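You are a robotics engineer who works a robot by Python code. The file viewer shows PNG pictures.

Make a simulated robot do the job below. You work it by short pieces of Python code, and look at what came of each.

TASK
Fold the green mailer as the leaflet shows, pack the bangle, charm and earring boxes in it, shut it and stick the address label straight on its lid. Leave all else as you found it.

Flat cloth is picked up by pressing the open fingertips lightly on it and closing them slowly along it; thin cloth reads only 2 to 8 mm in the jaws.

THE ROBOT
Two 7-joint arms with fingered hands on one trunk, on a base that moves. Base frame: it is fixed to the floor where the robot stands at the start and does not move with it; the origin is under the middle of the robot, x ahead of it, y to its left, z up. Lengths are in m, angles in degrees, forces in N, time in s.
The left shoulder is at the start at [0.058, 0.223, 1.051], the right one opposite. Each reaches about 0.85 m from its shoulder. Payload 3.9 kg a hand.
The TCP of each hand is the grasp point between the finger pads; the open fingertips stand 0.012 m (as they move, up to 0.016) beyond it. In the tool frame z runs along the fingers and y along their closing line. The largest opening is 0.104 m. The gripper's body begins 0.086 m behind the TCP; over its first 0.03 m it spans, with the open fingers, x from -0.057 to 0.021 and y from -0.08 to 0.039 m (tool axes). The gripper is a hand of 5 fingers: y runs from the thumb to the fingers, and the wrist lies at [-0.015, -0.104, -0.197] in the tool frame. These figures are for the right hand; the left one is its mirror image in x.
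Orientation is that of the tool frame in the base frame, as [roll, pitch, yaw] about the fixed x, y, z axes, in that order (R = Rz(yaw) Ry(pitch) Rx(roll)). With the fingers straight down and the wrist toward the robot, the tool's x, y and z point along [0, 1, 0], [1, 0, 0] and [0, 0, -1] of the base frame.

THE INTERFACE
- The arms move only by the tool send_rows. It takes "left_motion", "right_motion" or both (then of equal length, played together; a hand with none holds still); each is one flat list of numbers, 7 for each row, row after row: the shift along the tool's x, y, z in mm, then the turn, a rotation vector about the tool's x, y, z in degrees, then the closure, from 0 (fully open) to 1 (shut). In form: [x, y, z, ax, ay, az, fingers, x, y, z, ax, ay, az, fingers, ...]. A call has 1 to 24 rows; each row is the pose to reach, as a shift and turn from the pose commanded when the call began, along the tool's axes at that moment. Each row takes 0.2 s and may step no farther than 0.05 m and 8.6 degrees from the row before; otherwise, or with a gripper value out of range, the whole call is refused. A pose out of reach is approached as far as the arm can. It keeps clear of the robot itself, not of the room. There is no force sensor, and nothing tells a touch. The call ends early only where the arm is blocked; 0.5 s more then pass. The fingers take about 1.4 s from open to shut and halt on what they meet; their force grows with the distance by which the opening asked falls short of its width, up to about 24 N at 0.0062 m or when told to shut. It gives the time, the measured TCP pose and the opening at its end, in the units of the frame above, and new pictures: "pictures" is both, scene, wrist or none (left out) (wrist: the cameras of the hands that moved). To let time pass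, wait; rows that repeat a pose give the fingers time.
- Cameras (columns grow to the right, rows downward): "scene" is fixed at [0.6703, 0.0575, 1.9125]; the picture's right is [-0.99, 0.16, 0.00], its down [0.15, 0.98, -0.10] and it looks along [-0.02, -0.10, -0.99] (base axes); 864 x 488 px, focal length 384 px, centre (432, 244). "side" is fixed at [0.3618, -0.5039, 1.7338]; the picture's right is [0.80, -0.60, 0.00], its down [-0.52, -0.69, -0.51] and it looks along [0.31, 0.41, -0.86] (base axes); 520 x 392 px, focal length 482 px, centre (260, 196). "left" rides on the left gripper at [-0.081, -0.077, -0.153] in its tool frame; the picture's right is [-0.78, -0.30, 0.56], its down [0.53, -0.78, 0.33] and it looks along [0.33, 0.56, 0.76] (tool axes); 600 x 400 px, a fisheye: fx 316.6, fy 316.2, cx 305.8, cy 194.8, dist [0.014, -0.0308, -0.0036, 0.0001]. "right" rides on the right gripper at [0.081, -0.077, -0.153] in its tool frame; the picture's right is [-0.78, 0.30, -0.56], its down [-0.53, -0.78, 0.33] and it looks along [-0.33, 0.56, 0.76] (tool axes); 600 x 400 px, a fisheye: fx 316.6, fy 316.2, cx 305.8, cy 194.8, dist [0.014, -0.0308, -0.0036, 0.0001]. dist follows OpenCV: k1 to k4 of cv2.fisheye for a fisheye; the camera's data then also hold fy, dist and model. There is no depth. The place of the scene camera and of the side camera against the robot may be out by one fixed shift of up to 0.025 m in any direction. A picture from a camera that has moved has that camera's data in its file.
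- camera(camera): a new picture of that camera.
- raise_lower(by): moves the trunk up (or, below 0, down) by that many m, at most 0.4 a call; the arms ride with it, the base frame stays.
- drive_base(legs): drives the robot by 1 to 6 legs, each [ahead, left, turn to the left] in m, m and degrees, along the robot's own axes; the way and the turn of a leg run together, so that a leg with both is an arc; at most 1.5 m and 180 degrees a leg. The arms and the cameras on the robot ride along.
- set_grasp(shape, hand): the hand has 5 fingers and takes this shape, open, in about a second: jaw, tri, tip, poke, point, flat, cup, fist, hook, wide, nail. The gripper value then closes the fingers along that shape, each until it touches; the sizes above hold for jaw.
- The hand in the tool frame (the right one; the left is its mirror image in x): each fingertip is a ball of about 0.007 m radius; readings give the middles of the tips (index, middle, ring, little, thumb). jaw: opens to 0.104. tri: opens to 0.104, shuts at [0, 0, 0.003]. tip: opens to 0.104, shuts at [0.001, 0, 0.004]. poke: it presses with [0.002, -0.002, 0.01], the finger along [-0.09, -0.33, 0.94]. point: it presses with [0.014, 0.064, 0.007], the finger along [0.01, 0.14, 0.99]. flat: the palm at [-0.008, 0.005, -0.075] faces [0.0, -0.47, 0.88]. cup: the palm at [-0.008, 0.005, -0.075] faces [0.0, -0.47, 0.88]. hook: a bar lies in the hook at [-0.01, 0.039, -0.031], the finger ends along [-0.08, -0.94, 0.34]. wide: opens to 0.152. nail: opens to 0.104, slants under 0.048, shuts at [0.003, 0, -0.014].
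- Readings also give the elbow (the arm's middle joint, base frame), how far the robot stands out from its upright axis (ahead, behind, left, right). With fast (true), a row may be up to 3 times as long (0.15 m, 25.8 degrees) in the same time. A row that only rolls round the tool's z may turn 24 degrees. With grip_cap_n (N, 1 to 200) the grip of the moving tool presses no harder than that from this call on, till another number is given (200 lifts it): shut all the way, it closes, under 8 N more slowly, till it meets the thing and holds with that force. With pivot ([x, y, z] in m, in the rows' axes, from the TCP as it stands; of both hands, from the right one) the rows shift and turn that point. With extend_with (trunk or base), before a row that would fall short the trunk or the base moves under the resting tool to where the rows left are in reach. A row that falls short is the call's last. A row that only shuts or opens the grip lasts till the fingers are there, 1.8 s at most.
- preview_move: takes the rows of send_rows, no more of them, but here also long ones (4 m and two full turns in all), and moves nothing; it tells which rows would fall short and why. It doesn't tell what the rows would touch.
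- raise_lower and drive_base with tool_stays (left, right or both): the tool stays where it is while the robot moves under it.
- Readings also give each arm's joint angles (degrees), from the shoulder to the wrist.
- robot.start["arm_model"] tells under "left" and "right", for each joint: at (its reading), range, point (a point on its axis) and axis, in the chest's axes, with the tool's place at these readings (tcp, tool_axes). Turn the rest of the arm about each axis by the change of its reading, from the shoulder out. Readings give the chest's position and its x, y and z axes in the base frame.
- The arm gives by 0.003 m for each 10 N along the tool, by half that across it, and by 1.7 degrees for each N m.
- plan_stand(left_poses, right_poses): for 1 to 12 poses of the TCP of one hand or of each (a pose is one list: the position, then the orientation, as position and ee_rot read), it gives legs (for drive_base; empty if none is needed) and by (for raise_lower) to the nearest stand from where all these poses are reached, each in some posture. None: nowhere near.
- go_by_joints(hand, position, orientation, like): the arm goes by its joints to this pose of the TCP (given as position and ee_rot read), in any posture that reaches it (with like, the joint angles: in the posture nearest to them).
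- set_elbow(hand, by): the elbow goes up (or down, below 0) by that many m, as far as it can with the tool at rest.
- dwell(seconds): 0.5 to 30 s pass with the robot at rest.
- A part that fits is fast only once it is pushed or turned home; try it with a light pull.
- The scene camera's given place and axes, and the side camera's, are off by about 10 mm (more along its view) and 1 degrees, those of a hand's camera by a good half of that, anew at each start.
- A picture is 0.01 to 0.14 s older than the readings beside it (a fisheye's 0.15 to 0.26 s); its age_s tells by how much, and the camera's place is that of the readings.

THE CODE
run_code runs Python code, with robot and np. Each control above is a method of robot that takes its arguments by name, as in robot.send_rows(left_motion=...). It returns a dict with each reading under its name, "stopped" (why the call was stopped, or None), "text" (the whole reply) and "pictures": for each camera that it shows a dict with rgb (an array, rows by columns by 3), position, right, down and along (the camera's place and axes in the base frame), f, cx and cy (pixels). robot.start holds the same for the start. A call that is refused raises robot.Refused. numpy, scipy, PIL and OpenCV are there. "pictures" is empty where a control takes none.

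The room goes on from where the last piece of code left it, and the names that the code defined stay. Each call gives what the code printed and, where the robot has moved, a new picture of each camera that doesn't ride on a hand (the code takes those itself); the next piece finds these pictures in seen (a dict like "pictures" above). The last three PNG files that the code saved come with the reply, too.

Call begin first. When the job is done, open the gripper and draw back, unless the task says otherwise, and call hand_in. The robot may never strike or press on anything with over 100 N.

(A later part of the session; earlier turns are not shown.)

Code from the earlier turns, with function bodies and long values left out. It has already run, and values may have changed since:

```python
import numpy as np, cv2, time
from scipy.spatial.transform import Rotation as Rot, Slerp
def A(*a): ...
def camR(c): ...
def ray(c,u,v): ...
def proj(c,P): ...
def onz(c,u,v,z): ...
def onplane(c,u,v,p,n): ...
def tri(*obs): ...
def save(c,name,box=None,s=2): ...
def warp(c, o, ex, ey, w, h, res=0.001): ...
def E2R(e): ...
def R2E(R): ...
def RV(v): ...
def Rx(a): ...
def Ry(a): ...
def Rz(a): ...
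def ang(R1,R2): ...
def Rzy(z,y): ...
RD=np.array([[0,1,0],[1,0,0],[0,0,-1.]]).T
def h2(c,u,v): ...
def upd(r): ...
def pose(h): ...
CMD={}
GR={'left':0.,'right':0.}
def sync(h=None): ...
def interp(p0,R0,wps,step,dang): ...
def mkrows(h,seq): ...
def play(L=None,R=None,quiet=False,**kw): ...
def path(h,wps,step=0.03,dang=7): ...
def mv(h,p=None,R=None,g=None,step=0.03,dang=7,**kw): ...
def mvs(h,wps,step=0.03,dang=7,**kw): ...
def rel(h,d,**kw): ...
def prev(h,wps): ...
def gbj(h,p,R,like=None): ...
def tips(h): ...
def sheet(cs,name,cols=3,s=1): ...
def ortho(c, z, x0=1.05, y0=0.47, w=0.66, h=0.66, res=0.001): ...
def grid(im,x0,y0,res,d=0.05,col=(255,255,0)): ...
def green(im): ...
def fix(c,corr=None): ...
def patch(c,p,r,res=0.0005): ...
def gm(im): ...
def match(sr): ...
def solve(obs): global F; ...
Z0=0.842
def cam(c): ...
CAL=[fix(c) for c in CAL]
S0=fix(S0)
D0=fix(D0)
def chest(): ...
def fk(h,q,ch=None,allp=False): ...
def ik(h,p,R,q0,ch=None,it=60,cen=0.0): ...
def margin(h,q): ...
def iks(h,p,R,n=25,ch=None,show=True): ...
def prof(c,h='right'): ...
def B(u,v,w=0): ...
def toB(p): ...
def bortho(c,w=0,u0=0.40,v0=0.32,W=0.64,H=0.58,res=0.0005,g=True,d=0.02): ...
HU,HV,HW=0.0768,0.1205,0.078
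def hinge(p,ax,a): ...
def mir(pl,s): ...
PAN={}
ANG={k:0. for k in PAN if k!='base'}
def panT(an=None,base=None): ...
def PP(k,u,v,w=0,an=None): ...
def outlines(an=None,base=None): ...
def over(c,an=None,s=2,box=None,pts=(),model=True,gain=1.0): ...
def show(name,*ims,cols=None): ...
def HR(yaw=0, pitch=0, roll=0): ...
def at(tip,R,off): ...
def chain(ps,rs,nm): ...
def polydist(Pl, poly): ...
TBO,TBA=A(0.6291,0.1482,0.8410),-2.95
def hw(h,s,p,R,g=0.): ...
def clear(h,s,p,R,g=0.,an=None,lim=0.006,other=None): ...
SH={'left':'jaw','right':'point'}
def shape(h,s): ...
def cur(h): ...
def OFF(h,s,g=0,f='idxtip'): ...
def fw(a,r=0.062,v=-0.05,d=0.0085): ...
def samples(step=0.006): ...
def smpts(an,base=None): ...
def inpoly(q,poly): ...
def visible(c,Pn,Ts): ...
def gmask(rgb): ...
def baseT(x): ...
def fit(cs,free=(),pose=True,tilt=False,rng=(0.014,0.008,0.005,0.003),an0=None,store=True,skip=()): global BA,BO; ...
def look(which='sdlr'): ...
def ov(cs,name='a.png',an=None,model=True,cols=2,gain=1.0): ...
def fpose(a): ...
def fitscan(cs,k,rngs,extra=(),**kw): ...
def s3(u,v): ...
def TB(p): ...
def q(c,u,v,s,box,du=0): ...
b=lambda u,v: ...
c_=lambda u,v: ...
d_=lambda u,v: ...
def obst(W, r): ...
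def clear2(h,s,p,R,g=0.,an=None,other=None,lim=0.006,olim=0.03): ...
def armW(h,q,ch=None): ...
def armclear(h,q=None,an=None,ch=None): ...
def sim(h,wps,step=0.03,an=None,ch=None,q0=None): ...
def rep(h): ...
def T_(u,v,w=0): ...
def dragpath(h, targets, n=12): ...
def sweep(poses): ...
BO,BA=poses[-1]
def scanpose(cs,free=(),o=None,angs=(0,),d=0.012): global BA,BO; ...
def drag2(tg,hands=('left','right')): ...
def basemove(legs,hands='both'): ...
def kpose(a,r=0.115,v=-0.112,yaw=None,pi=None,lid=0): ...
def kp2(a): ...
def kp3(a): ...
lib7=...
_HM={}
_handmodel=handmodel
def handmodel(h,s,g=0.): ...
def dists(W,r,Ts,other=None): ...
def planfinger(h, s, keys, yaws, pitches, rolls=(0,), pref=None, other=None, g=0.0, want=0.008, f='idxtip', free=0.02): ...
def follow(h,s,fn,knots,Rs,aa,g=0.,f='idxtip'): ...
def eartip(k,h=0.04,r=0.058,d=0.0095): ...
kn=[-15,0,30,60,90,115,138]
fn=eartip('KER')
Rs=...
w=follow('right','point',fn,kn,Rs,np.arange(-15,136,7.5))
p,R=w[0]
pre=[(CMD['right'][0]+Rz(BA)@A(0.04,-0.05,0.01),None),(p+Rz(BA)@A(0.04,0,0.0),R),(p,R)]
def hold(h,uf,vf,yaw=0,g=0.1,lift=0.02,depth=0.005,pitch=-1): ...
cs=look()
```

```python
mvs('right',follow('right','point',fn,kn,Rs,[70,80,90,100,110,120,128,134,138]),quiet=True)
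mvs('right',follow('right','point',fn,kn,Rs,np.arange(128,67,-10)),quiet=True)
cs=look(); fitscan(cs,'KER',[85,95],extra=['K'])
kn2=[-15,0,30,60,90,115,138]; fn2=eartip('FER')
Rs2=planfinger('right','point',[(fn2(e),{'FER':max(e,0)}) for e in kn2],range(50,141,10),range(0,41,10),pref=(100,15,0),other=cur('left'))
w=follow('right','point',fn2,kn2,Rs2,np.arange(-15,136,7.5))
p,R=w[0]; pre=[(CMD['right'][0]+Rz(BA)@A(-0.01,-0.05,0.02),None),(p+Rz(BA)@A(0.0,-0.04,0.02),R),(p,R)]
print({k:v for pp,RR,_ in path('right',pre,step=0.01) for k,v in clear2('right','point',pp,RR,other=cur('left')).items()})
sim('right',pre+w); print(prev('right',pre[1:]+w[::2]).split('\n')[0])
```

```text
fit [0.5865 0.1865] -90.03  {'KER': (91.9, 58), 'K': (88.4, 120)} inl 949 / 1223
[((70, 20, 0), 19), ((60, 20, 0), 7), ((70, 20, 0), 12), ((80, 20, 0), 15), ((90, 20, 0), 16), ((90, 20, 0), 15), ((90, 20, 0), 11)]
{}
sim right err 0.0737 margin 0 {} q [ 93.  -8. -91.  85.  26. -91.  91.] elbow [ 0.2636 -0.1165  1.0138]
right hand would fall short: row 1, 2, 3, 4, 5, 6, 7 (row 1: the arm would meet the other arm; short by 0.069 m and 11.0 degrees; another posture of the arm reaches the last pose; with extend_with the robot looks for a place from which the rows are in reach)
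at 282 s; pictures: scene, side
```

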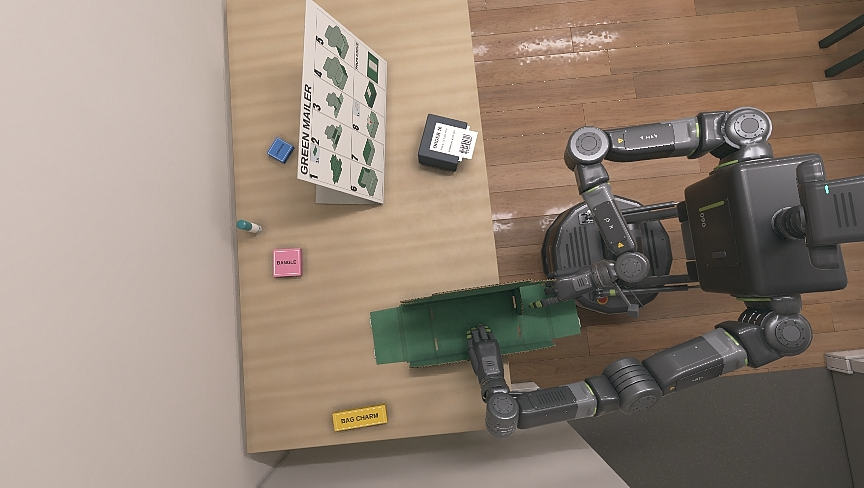

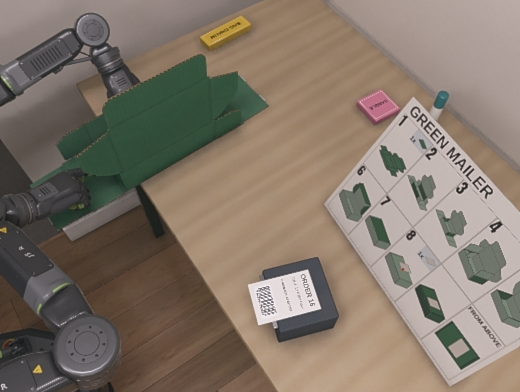

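```python
mvs('right',[(CMD['right'][0]+Rz(BA)@A(-0.005,-0.04,0.03),None),(CMD['right'][0]+Rz(BA)@A(0.15,-0.04,0.06),Rz(25)@Ry(-10)@RD)],quiet=True)
mv('right',T_(-0.22,-0.25,0.2),Rz(30)@Ry(-5)@RD)
def pinchF(h='left',v=-0.012,w=0.052):
    mv(h,A(*CMD[h][0][:2],max(CMD[h][0][2],Z0+w)),quiet=True)
    mv(h,B(-HU-0.001,v,CMD[h][0][2]-Z0),HR(0,0),quiet=True); mv(h,B(-HU-0.001,v,w),quiet=True); mv(h,g=1.0,quiet=True)
pinchF()
tg=[(T_(-0.02,0.02),-40)]
w,poses=dragpath('left',tg); print(sweep(poses)); sim('left',w,an={'F':0})
o=drag2(tg,('left',)); print(o)
cs=look('sdl'); scanpose(cs,['F','K'],o=o,angs=(0,-5,-10)); ov(cs[:2])
```

```text
right B [ 0.2755 -0.1873  0.1996] err [ 2.5  1.2 -0.4] 0.5 w 0.0 q [102.  43. -58. 109.  79. -86.  32.] {}
{'LEAF': 286, 'LEAFB': 359, 'DISP': 151, 'WALL': 139, 'charm': 23}
sim left err 0.0909 margin 0 {} q [105.   5. -49.   2.  74. -82. -44.] elbow [0.2911 0.2742 1.0885]
left B [-0.024  -0.0448  0.0529] err [-1.1  0.6  0.9] 0.1 w 0.0 q [ 79.  34. -46.  80.  68. -80.  -4.] {}
(array([0.6102, 0.1692, 0.842 ]), np.float64(-40.0))
fit [0.6116 0.1798] -31.46  {'F': (91.0, 112), 'K': (86.5, 112)} inl 1093 / 1449
at 296 s; pictures: scene, side, a.png
```

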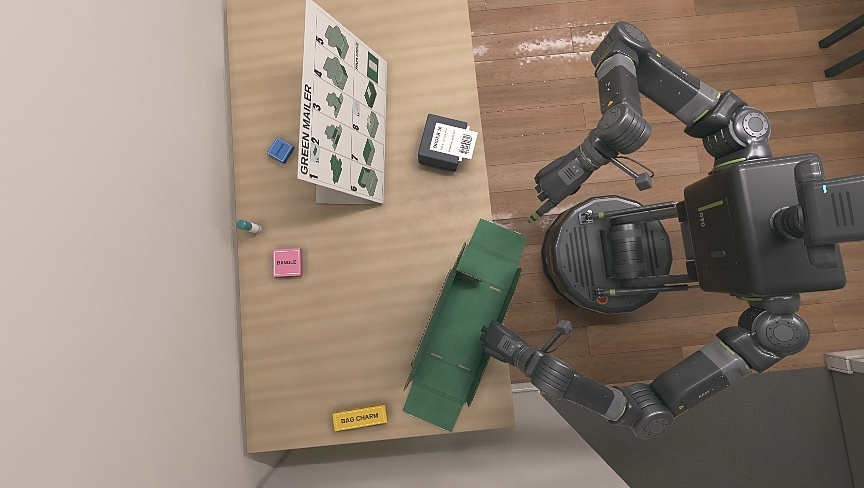

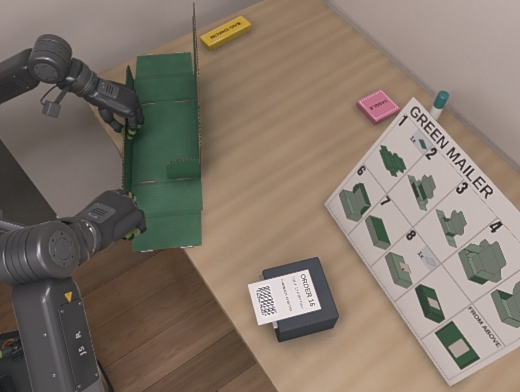

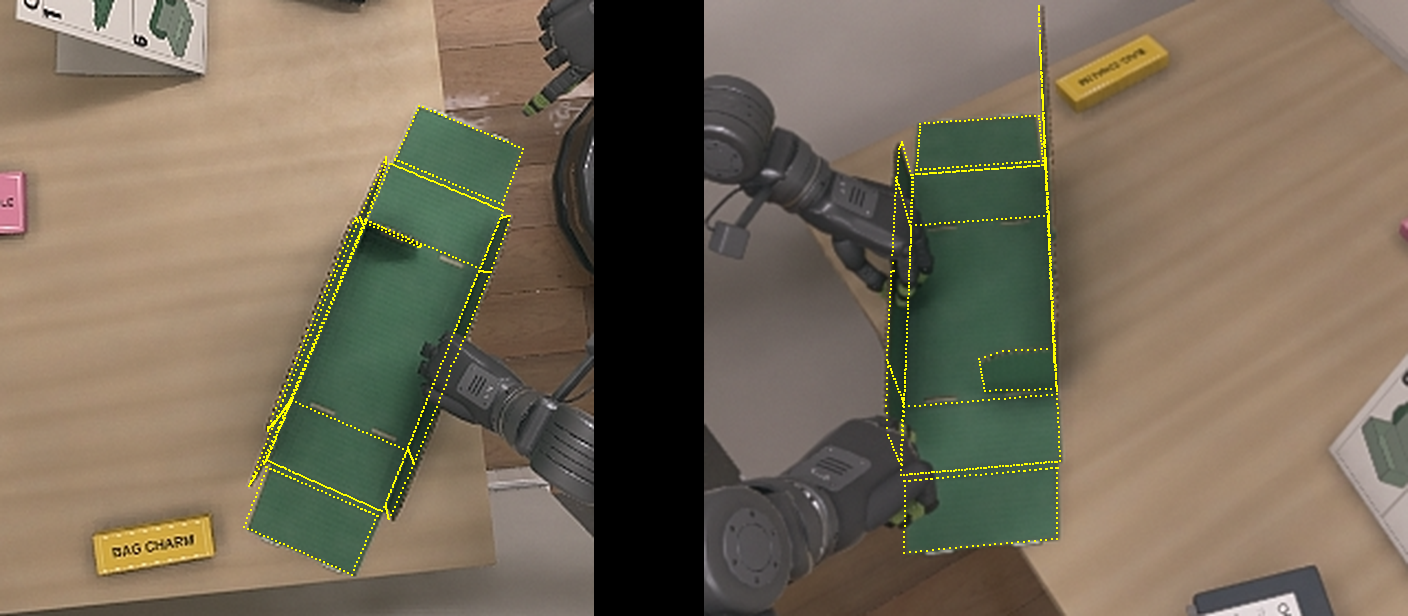

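```python
def unpinch(h='left',g=0.1):
    mv(h,R=HR(0,0),quiet=True); mv(h,g=g,quiet=True)
mv('left',g=0.1,quiet=True)
cs=look('sdl'); fit(cs,['F','K'])
hold('left',-0.02,-0.005,lift=0.04)
cs=look(); fit(cs,['F','K'])
kn2=[-15,0,30,60,90,115,138]; fn2=eartip('FER')
Rs2=planfinger('right','point',[(fn2(e),{'FER':max(e,0)}) for e in kn2],range(40,141,10),range(0,41,10),pref=(80,15,0),other=cur('left'))
w=follow('right','point',fn2,kn2,Rs2,np.arange(-15,136,7.5))
p,R=w[0]; pre=[(p+Rz(BA)@A(-0.03,-0.04,0.08),R),(p+Rz(BA)@A(-0.02,-0.02,0.01),R),(p,R)]
print({k:v for pp,RR,_ in path('right',pre,step=0.01) for k,v in clear2('right','point',pp,RR,other=cur('left')).items()})
sim('right',pre+w); print(prev('right',pre+w[::2]).split('\n')[0])
```

```text
fit [0.6116 0.1815] -31.0  {'F': (90.7, 105), 'K': (86.5, 110)} inl 1136 / 1541
left B [-0.0752 -0.0154  0.012 ] err [-0.7  0.8  4.9] 0.8 w 0.0947 q [ 74.  35. -47.  85.  59. -77.   8.] {}
fit [0.6122 0.1811] -31.03  {'F': (89.3, 155), 'K': (86.6, 122)} inl 1435 / 1939
[((60, 20, 0), 22), ((60, 20, 0), 7), ((70, 20, 0), 12), ((80, 20, 0), 15), ((80, 20, 0), 16), ((80, 20, 0), 14), ((80, 20, 0), 9)]
{}
sim right err 0.0002 margin 11 {} q [ 90.  25. -83.  86.  70. -36.  14.] elbow [ 0.2375 -0.3064  1.0035]
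every row is in reach
at 301 s; pictures: scene, side
```

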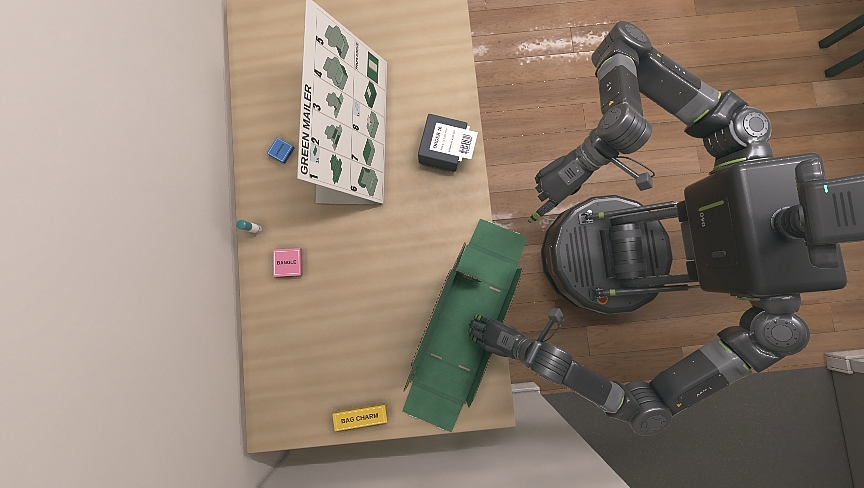

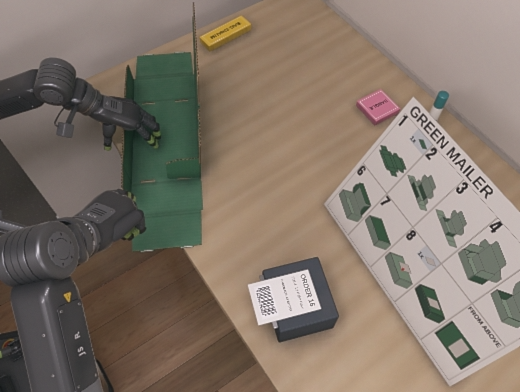

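```python
mvs('right',pre,quiet=True); mvs('right',follow('right','point',fn2,kn2,Rs2,list(np.arange(-10,126,7.5))+[130]))
cs=look(); fit(cs,['FER','F'],an0={'FER':128},rng=(0.02,0.01,0.004)); 
mvs('right',follow('right','point',fn2,kn2,Rs2,np.arange(120,59,-10)),quiet=True)
cs=look(); fitscan(cs,'FER',[75,85,100],extra=['F']); ov(cs[2:])
```

```text
right B [-0.0261 -0.1476  0.0202] err [-2.5  2.   0.5] 0.2 w 0.0 q [ 90.  26. -83.  87.  69. -36.  14.] {}
fit [0.6132 0.1803] -30.85  {'FER': (131.7, 64), 'F': (86.6, 165)} inl 1217 / 1777
fit [0.6128 0.1806] -30.7  {'FER': (84.6, 85), 'F': (84.8, 177)} inl 1328 / 1889
at 310 s; pictures: scene, side, a.png
```

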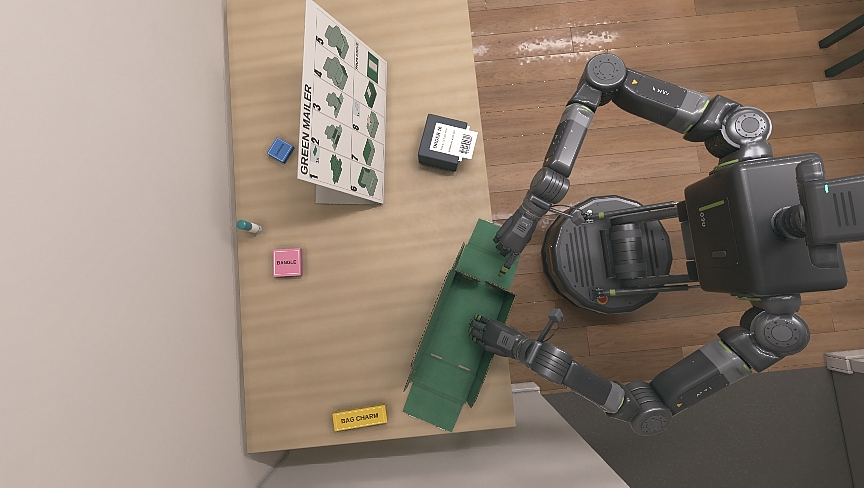

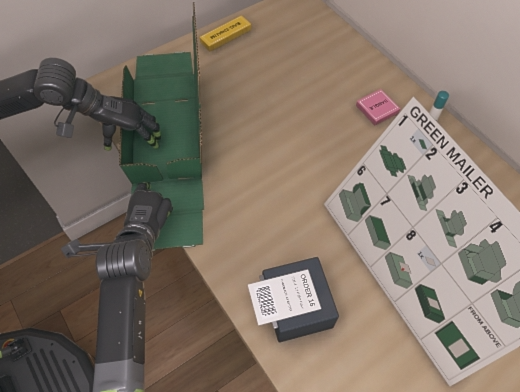

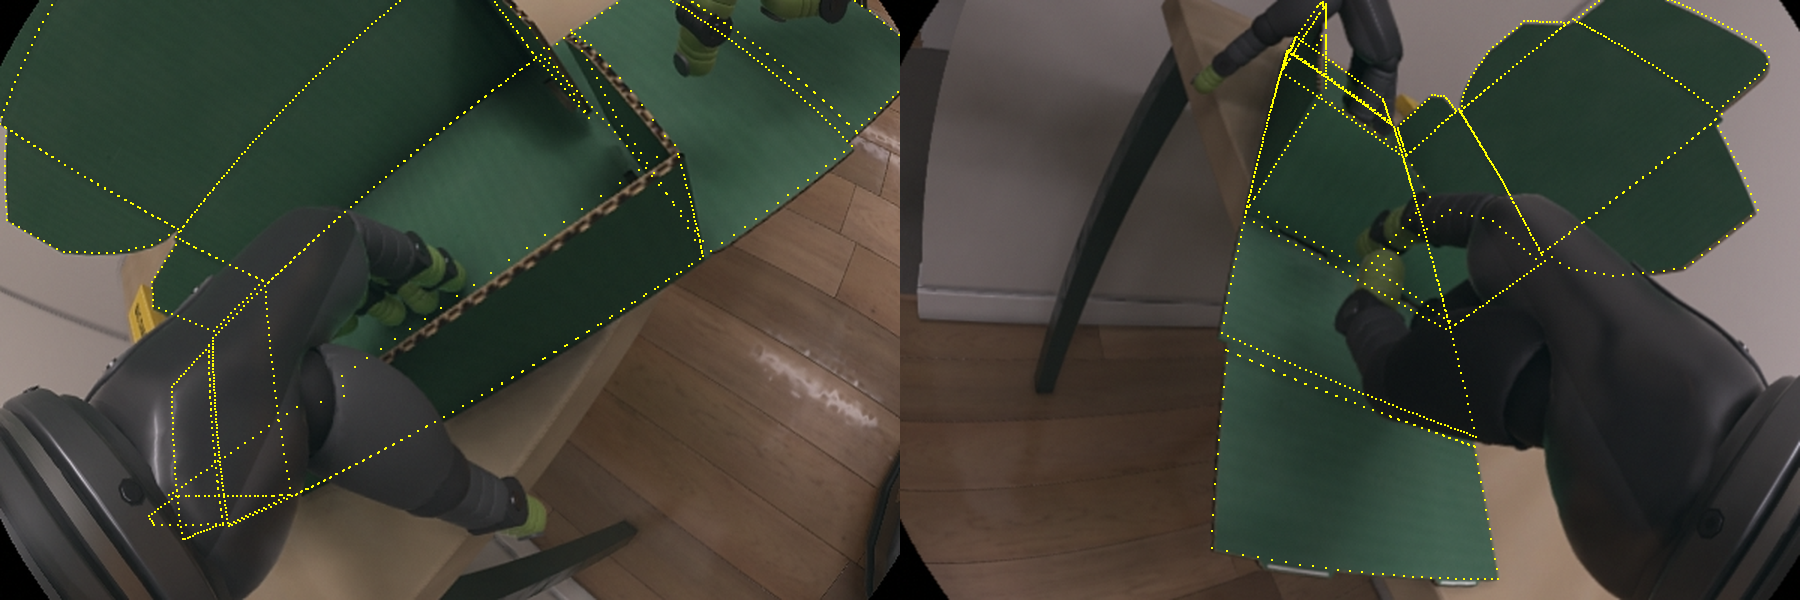

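```python
mvs('right',follow('right','point',fn2,kn2,Rs2,[70,80,90,100,110,120,128,134,138]),quiet=True)
mvs('right',follow('right','point',fn2,kn2,Rs2,np.arange(128,67,-10)),quiet=True)
rel('right',Rz(BA)@A(0,-0.03,0.02),quiet=True)
cs=look(); fit(cs,['FER','F','K','KER','lid'],an0={'FER':91})
show('a.png',over(cs[3],s=3,box=(150,0,450,300),model=False,gain=2.0),over(cs[2],s=3,box=(280,0,580,300),model=False,gain=2.0))
```

```text
fit [0.6132 0.1807] -30.81  {'FER': (90.6, 95), 'F': (81.6, 180), 'K': (86.0, 117), 'KER': (87.9, 54), 'lid': (-0.4, 95)} inl 1421 / 1860
at 315 s; pictures: scene, side, a.png
```

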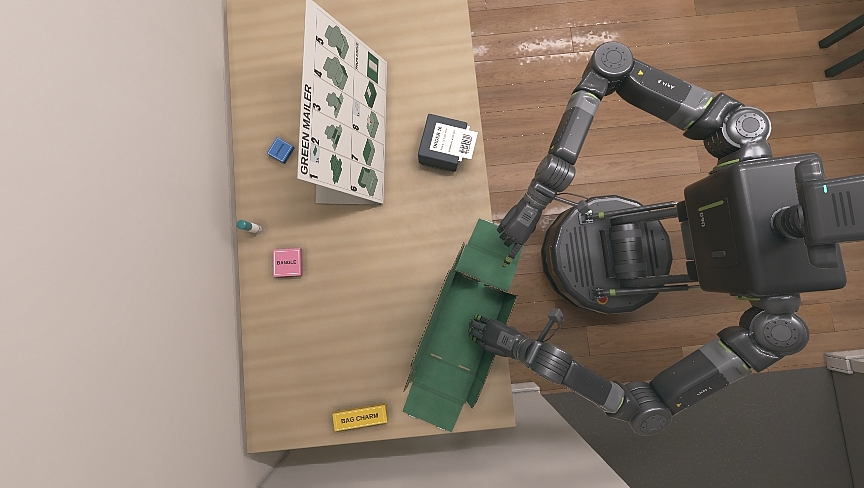

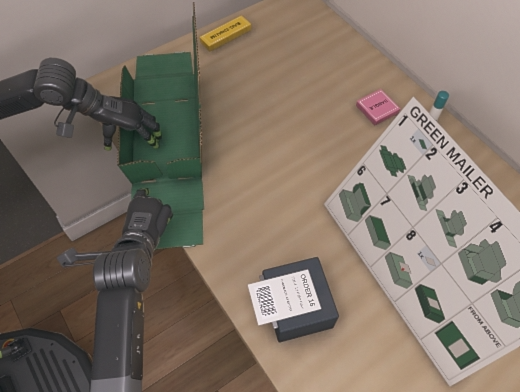

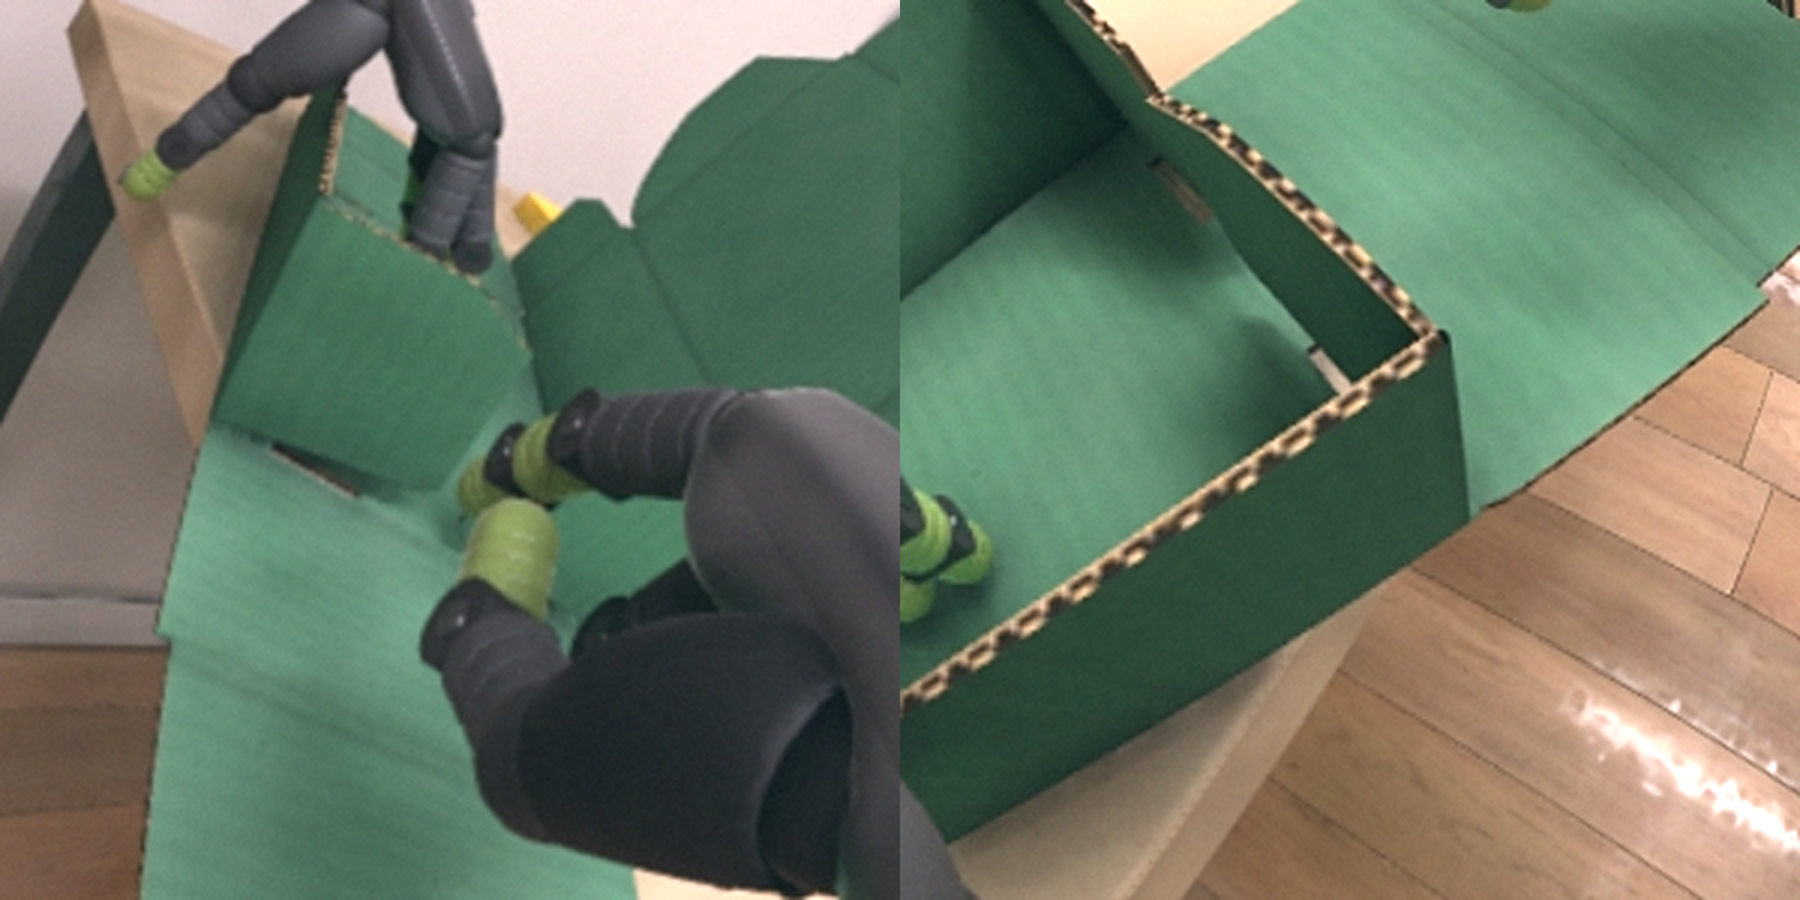

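```python
fn3=lambda a: PP('F',-HU-0.06,-0.095,-0.0095,{'F':a})
kn3=[65,80,96]
Rs3=planfinger('right','point',[(fn3(e),{'F':max(e,82)}) for e in kn3],range(20,91,10),range(0,41,10),pref=(60,20,0),other=cur('left'))
w=follow('right','point',fn3,kn3,Rs3,[65,75,82,86,90,93,96])
p,R=w[0]; pre=[(CMD['right'][0]+Rz(BA)@A(-0.06,-0.01,0.02),None),(p+Rz(BA)@A(-0.02,-0.02,0.0),R),(p,R)]
print({k:v for pp,RR,_ in path('right',pre,step=0.01) for k,v in clear2('right','point',pp,RR,other=cur('left')).items()})
t=prev('right',pre+w).split('\n')[0]; print(t)
if t.startswith('every'):
    mvs('right',pre+w); cs=look(); fit(cs,['FER','F'],an0={'F':93})
    mvs('right',w[::-1]); cs=look(); fit(cs,['FER','F','K','KER'],an0={'F':89})
```

```text
[((50, 20, 0), 22), ((50, 20, 0), 9), ((50, 20, 0), 11)]
{}
Traceback (most recent call last):
  File "code54", line 8, in <module>
    t=prev('right',pre+w).split('\n')[0]; print(t)
      ~~~~^^^^^^^^^^^^^^^
ValueError: matmul: Input operand 1 does not have enough dimensions (has 0, gufunc core with signature (n?,k),(k,m?)->(n?,m?) requires 1)
at 315 s; pictures: none, as the robot has not moved
```

```python
def prev(h,wps):
    R0=CMD[h][1]; seq=[]
    for w_ in wps:
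        R0=R0 if w_[1] is None else w_[1]; seq.append((A(w_[0]),R0,None))
    if len(seq)>24: seq=[seq[int(i)] for i in np.linspace(0,len(seq)-1,24)]
    return robot.preview_move(**{h+'_motion':mkrows(h,seq)[0]})['text']
def safe(h,wps):
    t=prev(h,wps).split('\n')[0]
    if not t.startswith('every'): print(t); raise RuntimeError('not in reach')
def pathclear(h,wps,an=None,oth=True,lim=0.004):
    o={}; other=cur('left' if h=='right' else 'right') if oth else None
    for pp,RR,_ in path(h,wps,step=0.01):
        for k,v in clear2(h,SH[h],pp,RR,GR[h],an=an,other=other,lim=lim).items(): o[k]=min(v,o.get(k,99))
    return o
safe('right',pre+w)
mvs('right',pre+w); cs=look(); fit(cs,['FER','F'],an0={'F':93})
mvs('right',w[::-1]); cs=look(); fit(cs,['FER','F','K','KER'],an0={'F':89});
```

```text
right B [-0.1098 -0.1484  0.04  ] err [-1.6  2.5  0.2] 0.4 w 0.0961 q [ 88.  16. -81. 107.  28. -76.  70.] {}
fit [0.6129 0.1808] -30.71  {'FER': (95.7, 69), 'F': (93.6, 160)} inl 1224 / 1662
right B [-0.1397 -0.1485  0.0296] err [-1.1  1.8  0.1] 0.4 w 0.0 q [ 87.  14. -82. 110.  25. -81.  73.] {}
fit [0.613  0.1813] -30.71  {'FER': (95.3, 81), 'F': (90.1, 111), 'K': (86.0, 97), 'KER': (88.3, 44)} inl 1137 / 1617
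at 320 s; pictures: scene, side
```

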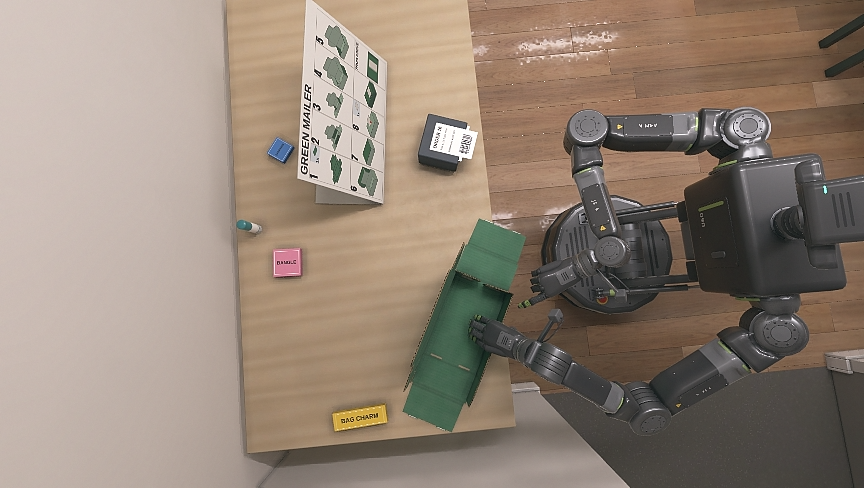

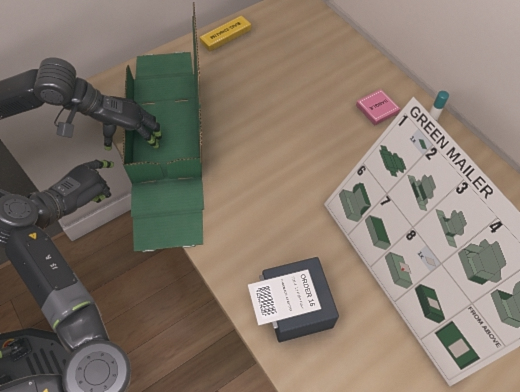

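```python
mvs('right',[(CMD['right'][0]+A(-0.03,-0.04,0.06),None),(T_(-0.25,-0.42,0.2),Rz(20)@Ry(-5)@RD)],quiet=True)
pinchF()
cs=look('sdl'); fit(cs,['F'])
tg=[(T_(-0.025,-0.02),0),(T_(-0.03,-0.04),48)]
w,poses=dragpath('left',tg); print(sweep(poses)); sim('left',w,an={'F':0}); safe('left',w)
o=drag2(tg,('left',)); print(o)
cs=look('sdl'); scanpose(cs,['F','K'],o=o,angs=(0,-5,5)); ov(cs[:2])
```

```text
fit [0.6185 0.1871] -27.56  {'F': (87.3, 66)} inl 637 / 1112
{'LEAF': 59, 'LEAFB': 208, 'DISP': 73, 'WALL': 108, 'charm': 64}
sim left err 0.0001 margin 6 {} q [  90.   -8.  -58.   49.   21. -109.   85.] elbow [0.2797 0.1979 1.009 ]
left B [ 0.0107 -0.1601  0.0531] err [-0.8  0.6  1.1] 0.2 w 0.0 q [  95.   -5.  -70.   51.   35. -107.   91.] {}
(array([0.5971, 0.1098, 0.842 ]), np.float64(48.0))
fit [0.5908 0.1026] 48.94  {'F': (90.6, 99), 'K': (85.0, 44)} inl 997 / 1198
at 335 s; pictures: scene, side, a.png
```

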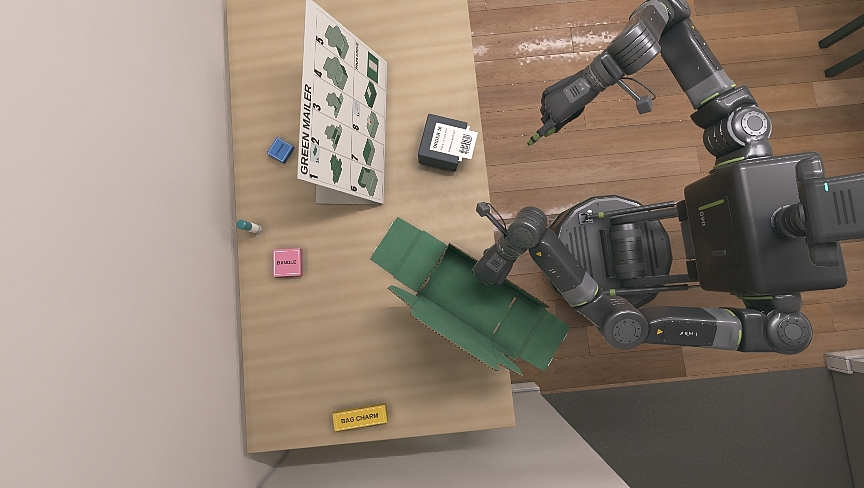

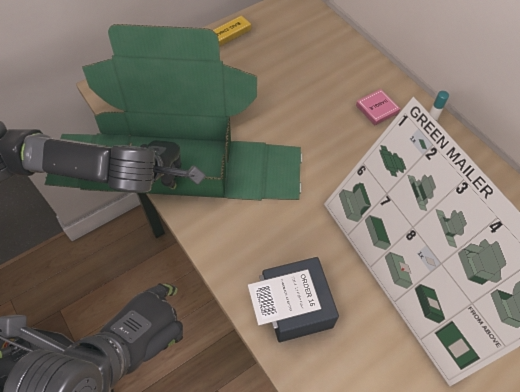

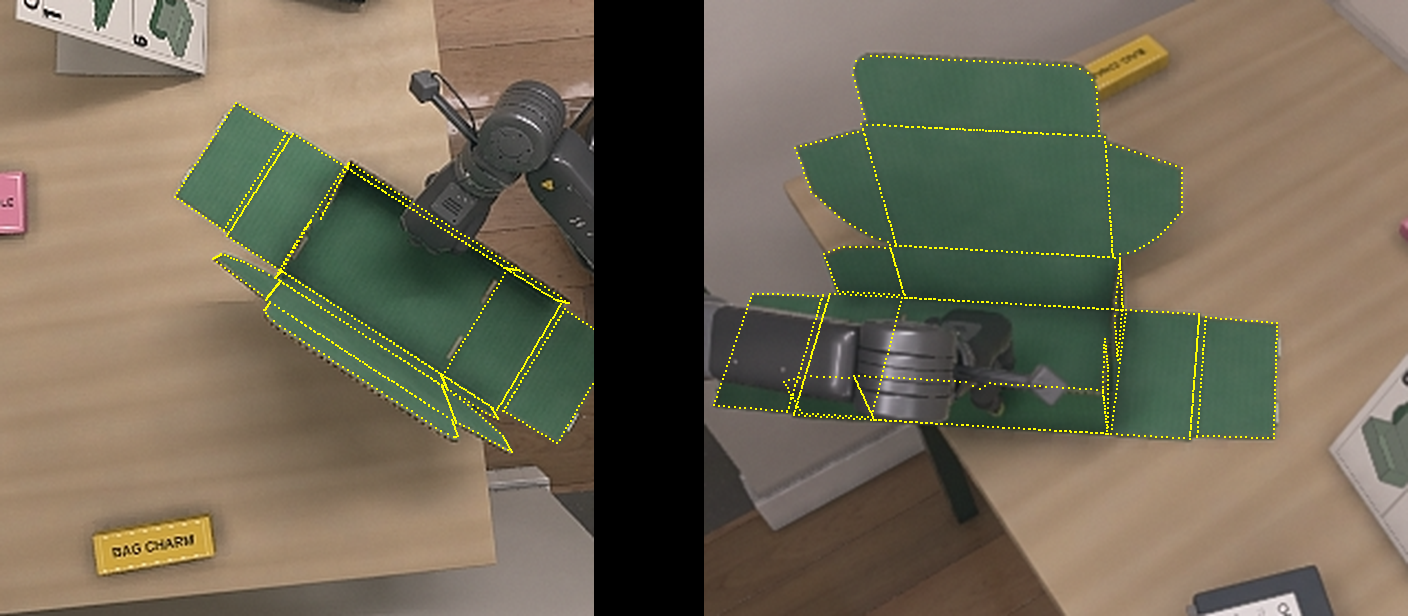

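```python
mv('left',g=0.5,quiet=True); rel('left',A(0,0,0.08),quiet=True)
w=[(B(-0.10,0.06,0.15),Rz(15)@RD),(T_(-0.27,0.10,0.17),Rz(-25)@Ry(-5)@RD)]
print(pathclear('left',w)); sim('left',w); mvs('left',w)
shape('left','point'); shape('right','jaw')
cs=look('sd'); fit(cs,['F','K'])
R=HR(0,-1); p=at(B(-0.02,0.005,0.0075),R,OFF('right','jaw',0.1,'midtip'))
w=[(p+A(0,0,0.11),R),(p+A(0,0,0.02),R)]
print(pathclear('right',w)); sim('right',w); safe('right',w)
mv('right',*w[0],g=0.1); hold('right',-0.02,0.005)
cs=look(); fit(cs,['F','K'])
knK=[-15,0,30,60,90,115,140]; fnK=eartip('KEL')
RsK=planfinger('left','point',[(fnK(e),{'KEL':max(e,0)}) for e in knK],range(-160,-49,10),range(0,41,10),pref=(-100,15,0),other=cur('right'))
w=follow('left','point',fnK,knK,RsK,np.arange(-15,141,7.5))
p,R=w[0]; pre=[(p+Rz(BA)@A(0.0,0.07,0.06),R),(p+Rz(BA)@A(0.015,0.04,0.01),R),(p,R)]
print(pathclear('left',pre)); sim('left',pre+w); safe('left',pre+w)
```

```text
{}
sim left err 0.0001 margin 10 {} q [104.  67. -63. 123.  85. -80.  35.] elbow [0.1204 0.5607 1.0676]
left B [-0.0279  0.2723  0.1706] err [ 2.5 -1.6  0.6] 0.4 w 0.0516 q [107.  67. -67. 123.  85. -79.  35.] {}
fit [0.5886 0.1019] 49.35  {'F': (90.6, 121), 'K': (85.0, 35)} inl 889 / 1011
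{}
sim right err 0.0001 margin 31 {} q [ 91.  12. -70.  66.  76. -67.  -2.] elbow [ 0.2612 -0.2365  1.0091]
right B [-0.0716  0.0163  0.1207] err [ 1.2  2.3 -1.4] 0.3 w 0.0946 q [100.  10. -67.  62.  80. -74.  -2.] {}
right B [-0.0705  0.0162  0.0127] err [2.  3.  5.6] 0.9 w 0.0936 q [ 90.  13. -71.  67.  75. -64.  -1.] {}
fit [0.589  0.1023] 49.27  {'F': (90.4, 159), 'K': (85.1, 59)} inl 1356 / 1569
[((-110, 20, 0), 13), ((-120, 20, 0), 7), ((-110, 20, 0), 12), ((-100, 20, 0), 15), ((-100, 20, 0), 16), ((-90, 20, 0), 9), ((-80, 30, 0), 15)]
{'WALL:wristtip': -10}
sim left err 0.0002 margin 24 {'WALL': -21} q [ 81.  62. -79. 107.  49. -27.  35.] elbow [0.1431 0.5461 0.9971]
at 351 s; pictures: scene, side
```

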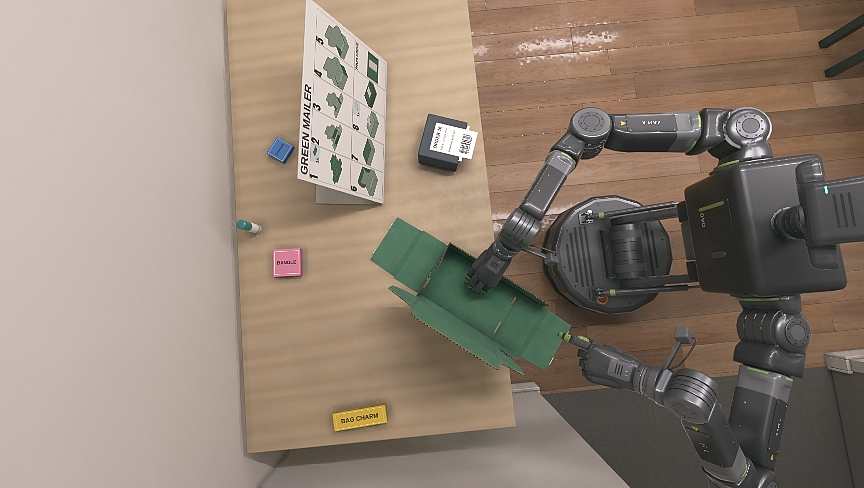

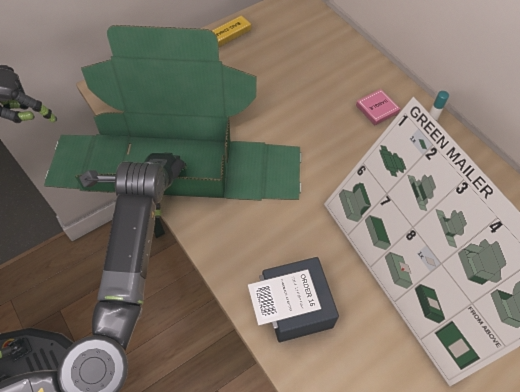

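```python
print([TB(onz(D0,u,v,0.0)).round(3) for u,v in[(71,240),(120,220)]], TB(onz(CAL[5],443,384,0)), TB(onz(CAL[2],434,399,0)))
show('a.png',over(D0,s=5,box=(40,170,160,260),model=False),over(S0,s=8,box=(490,365,565,421),model=False),over(CAL[5],s=4,box=(330,290,480,400),model=False))
```

```text
[array([-0.377,  0.442, -0.841]), array([-0.175,  0.415, -0.841])] [-0.3868  0.4552 -0.841 ] [-0.403  0.444 -0.841]
at 351 s; pictures: a.png
```

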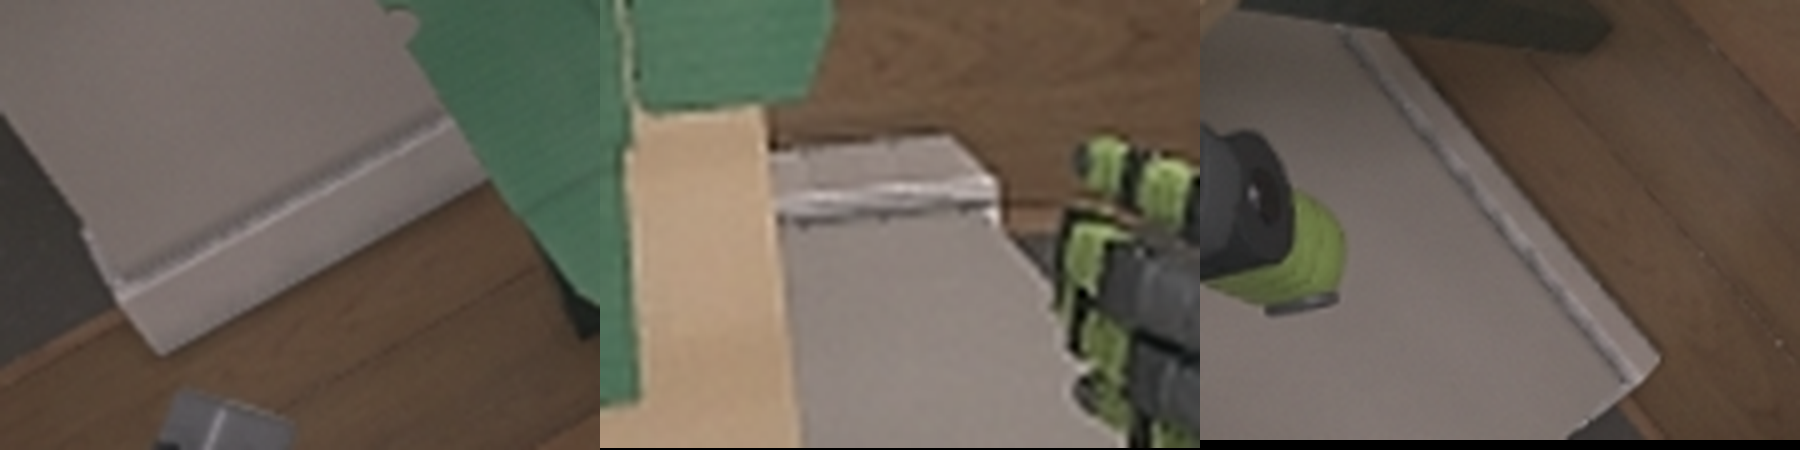

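```python
a=lambda u,v:q(D0,u,v,5,(40,170)); b=lambda u,v:q(S0,u,v,8,(490,365),600); c_=lambda u,v:q(CAL[5],u,v,4,(330,290),1200)
for obs_ in[(a(163,354),b(948,135),c_(1660,358)),(a(118,292),b(995,180),c_(1638,385))]:
    p,e=tri(*obs_); print(p,e,TB(p))
print([TB(onz(*o_,0)) for o_ in(a(163,354),a(485,178),b(948,135),b(770,152),c_(1660,358),c_(1390,33))])
import inspect
_obst=obst
def obst(W,r):
    o=_obst(W,r); qq=(W-TBO)@Rz(TBA); o['WALL']=np.linalg.norm(np.maximum(0,np.c_[-0.385-qq[:,0],0.452-qq[:,1]]),axis=1)-r; return o
RsK=planfinger('left','point',[(fnK(e),{'KEL':max(e,0)}) for e in knK],range(-130,-49,10),range(0,31,5),pref=(-95,10,0),other=cur('right'),want=0.006)
w=follow('left','point',fnK,knK,RsK,np.arange(-15,141,7.5))
p,R=w[0]; pre=[(p+Rz(BA)@A(-0.01,0.035,0.07),Rz(15)@R),(p+Rz(BA)@A(0.005,0.03,0.01),R),(p,R)]
print(pathclear('left',pre)); sim('left',pre+w); safe('left',pre+w)
```

```text
[ 0.2789  0.6053 -0.0028] [0.0012, 0.0026, 0.002] [-0.3733  0.4385 -0.8438]
[0.2787 0.6063 0.1031] [0.0017, 0.0047, 0.0044] [-0.3735  0.4395 -0.7379]
[array([-0.3733,  0.4381, -0.841 ]), array([-0.0875,  0.4392, -0.841 ]), array([-0.3704,  0.4361, -0.841 ]), array([-0.2627,  0.4358, -0.841 ]), array([-0.3751,  0.4381, -0.841 ]), array([ 0.0697,  0.4342, -0.841 ])]
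[((-120, 15, 0), 21), ((-120, 15, 0), 6), ((-110, 15, 0), 10), ((-100, 15, 0), 13), ((-90, 15, 0), 15), ((-90, 20, 0), 9), ((-80, 25, 0), 9)]
{}
sim left err 0.0002 margin 25 {'WALL': 23} q [ 81.  60. -75. 106.  57. -33.  28.] elbow [0.1487 0.542  0.9956]
at 351 s; pictures: scene, side
```

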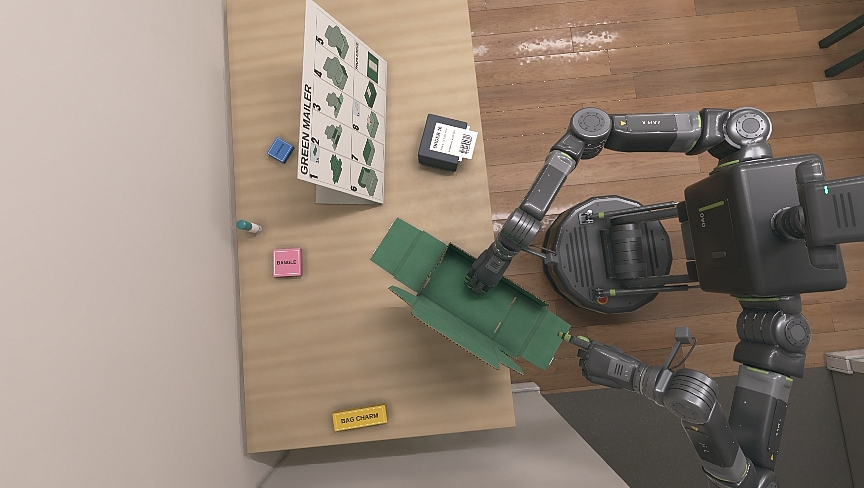

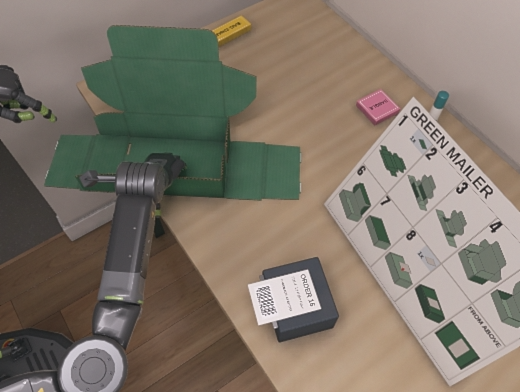

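```python
upd(robot.set_elbow(hand='left',by=-0.12)); rep('left')
sim('left',pre+w); safe('left',pre+w)
mvs('left',pre[:1]); mvs('left',pre[1:])
mvs('left',follow('left','point',fnK,knK,RsK,list(np.arange(-10,126,7.5))+[130]))
cs=look(); fit(cs,['KEL','K'],an0={'KEL':128},rng=(0.02,0.01,0.004)); 
mvs('left',follow('left','point',fnK,knK,RsK,np.arange(120,59,-10)),quiet=True)
cs=look(); fitscan(cs,'KEL',[75,85,100],extra=['K']); ov(cs[2:])
```

```text
left B [-0.0249  0.2739  0.1709] err [0.6 0.2 0.9] 0.2 w 0.0959 q [  71.   44.  -17.  123.   69. -110.   28.] {}
sim left err 0.0002 margin 11 {'WALL': 37} q [ 43.  32. -13. 106.  49. -67.  -4.] elbow [0.1411 0.4348 0.8247]
left B [0.1361 0.2513 0.0928] err [-0.9 -0.9  0.6] 0.2 w 0.0959 q [ 62.  49. -13.  81.  89. -88. -39.] {}
left B [0.1469 0.215  0.0222] err [ 0.6 -1.1  0. ] 0.4 w 0.0959 q [ 67.  39. -19.  58.  90. -93. -64.] {}
left B [0.0378 0.1456 0.0204] err [ 0.4 -0.9  0.2] 0.1 w 0.0 q [ 45.  38. -19. 106.  54. -64.  -2.] {}
fit [0.5892 0.102 ] 49.37  {'KEL': (129.4, 76), 'K': (89.7, 90)} inl 1258 / 1596
fit [0.5892 0.102 ] 49.23  {'KEL': (88.2, 77), 'K': (89.4, 89)} inl 1316 / 1610
at 363 s; pictures: scene, side, a.png
```

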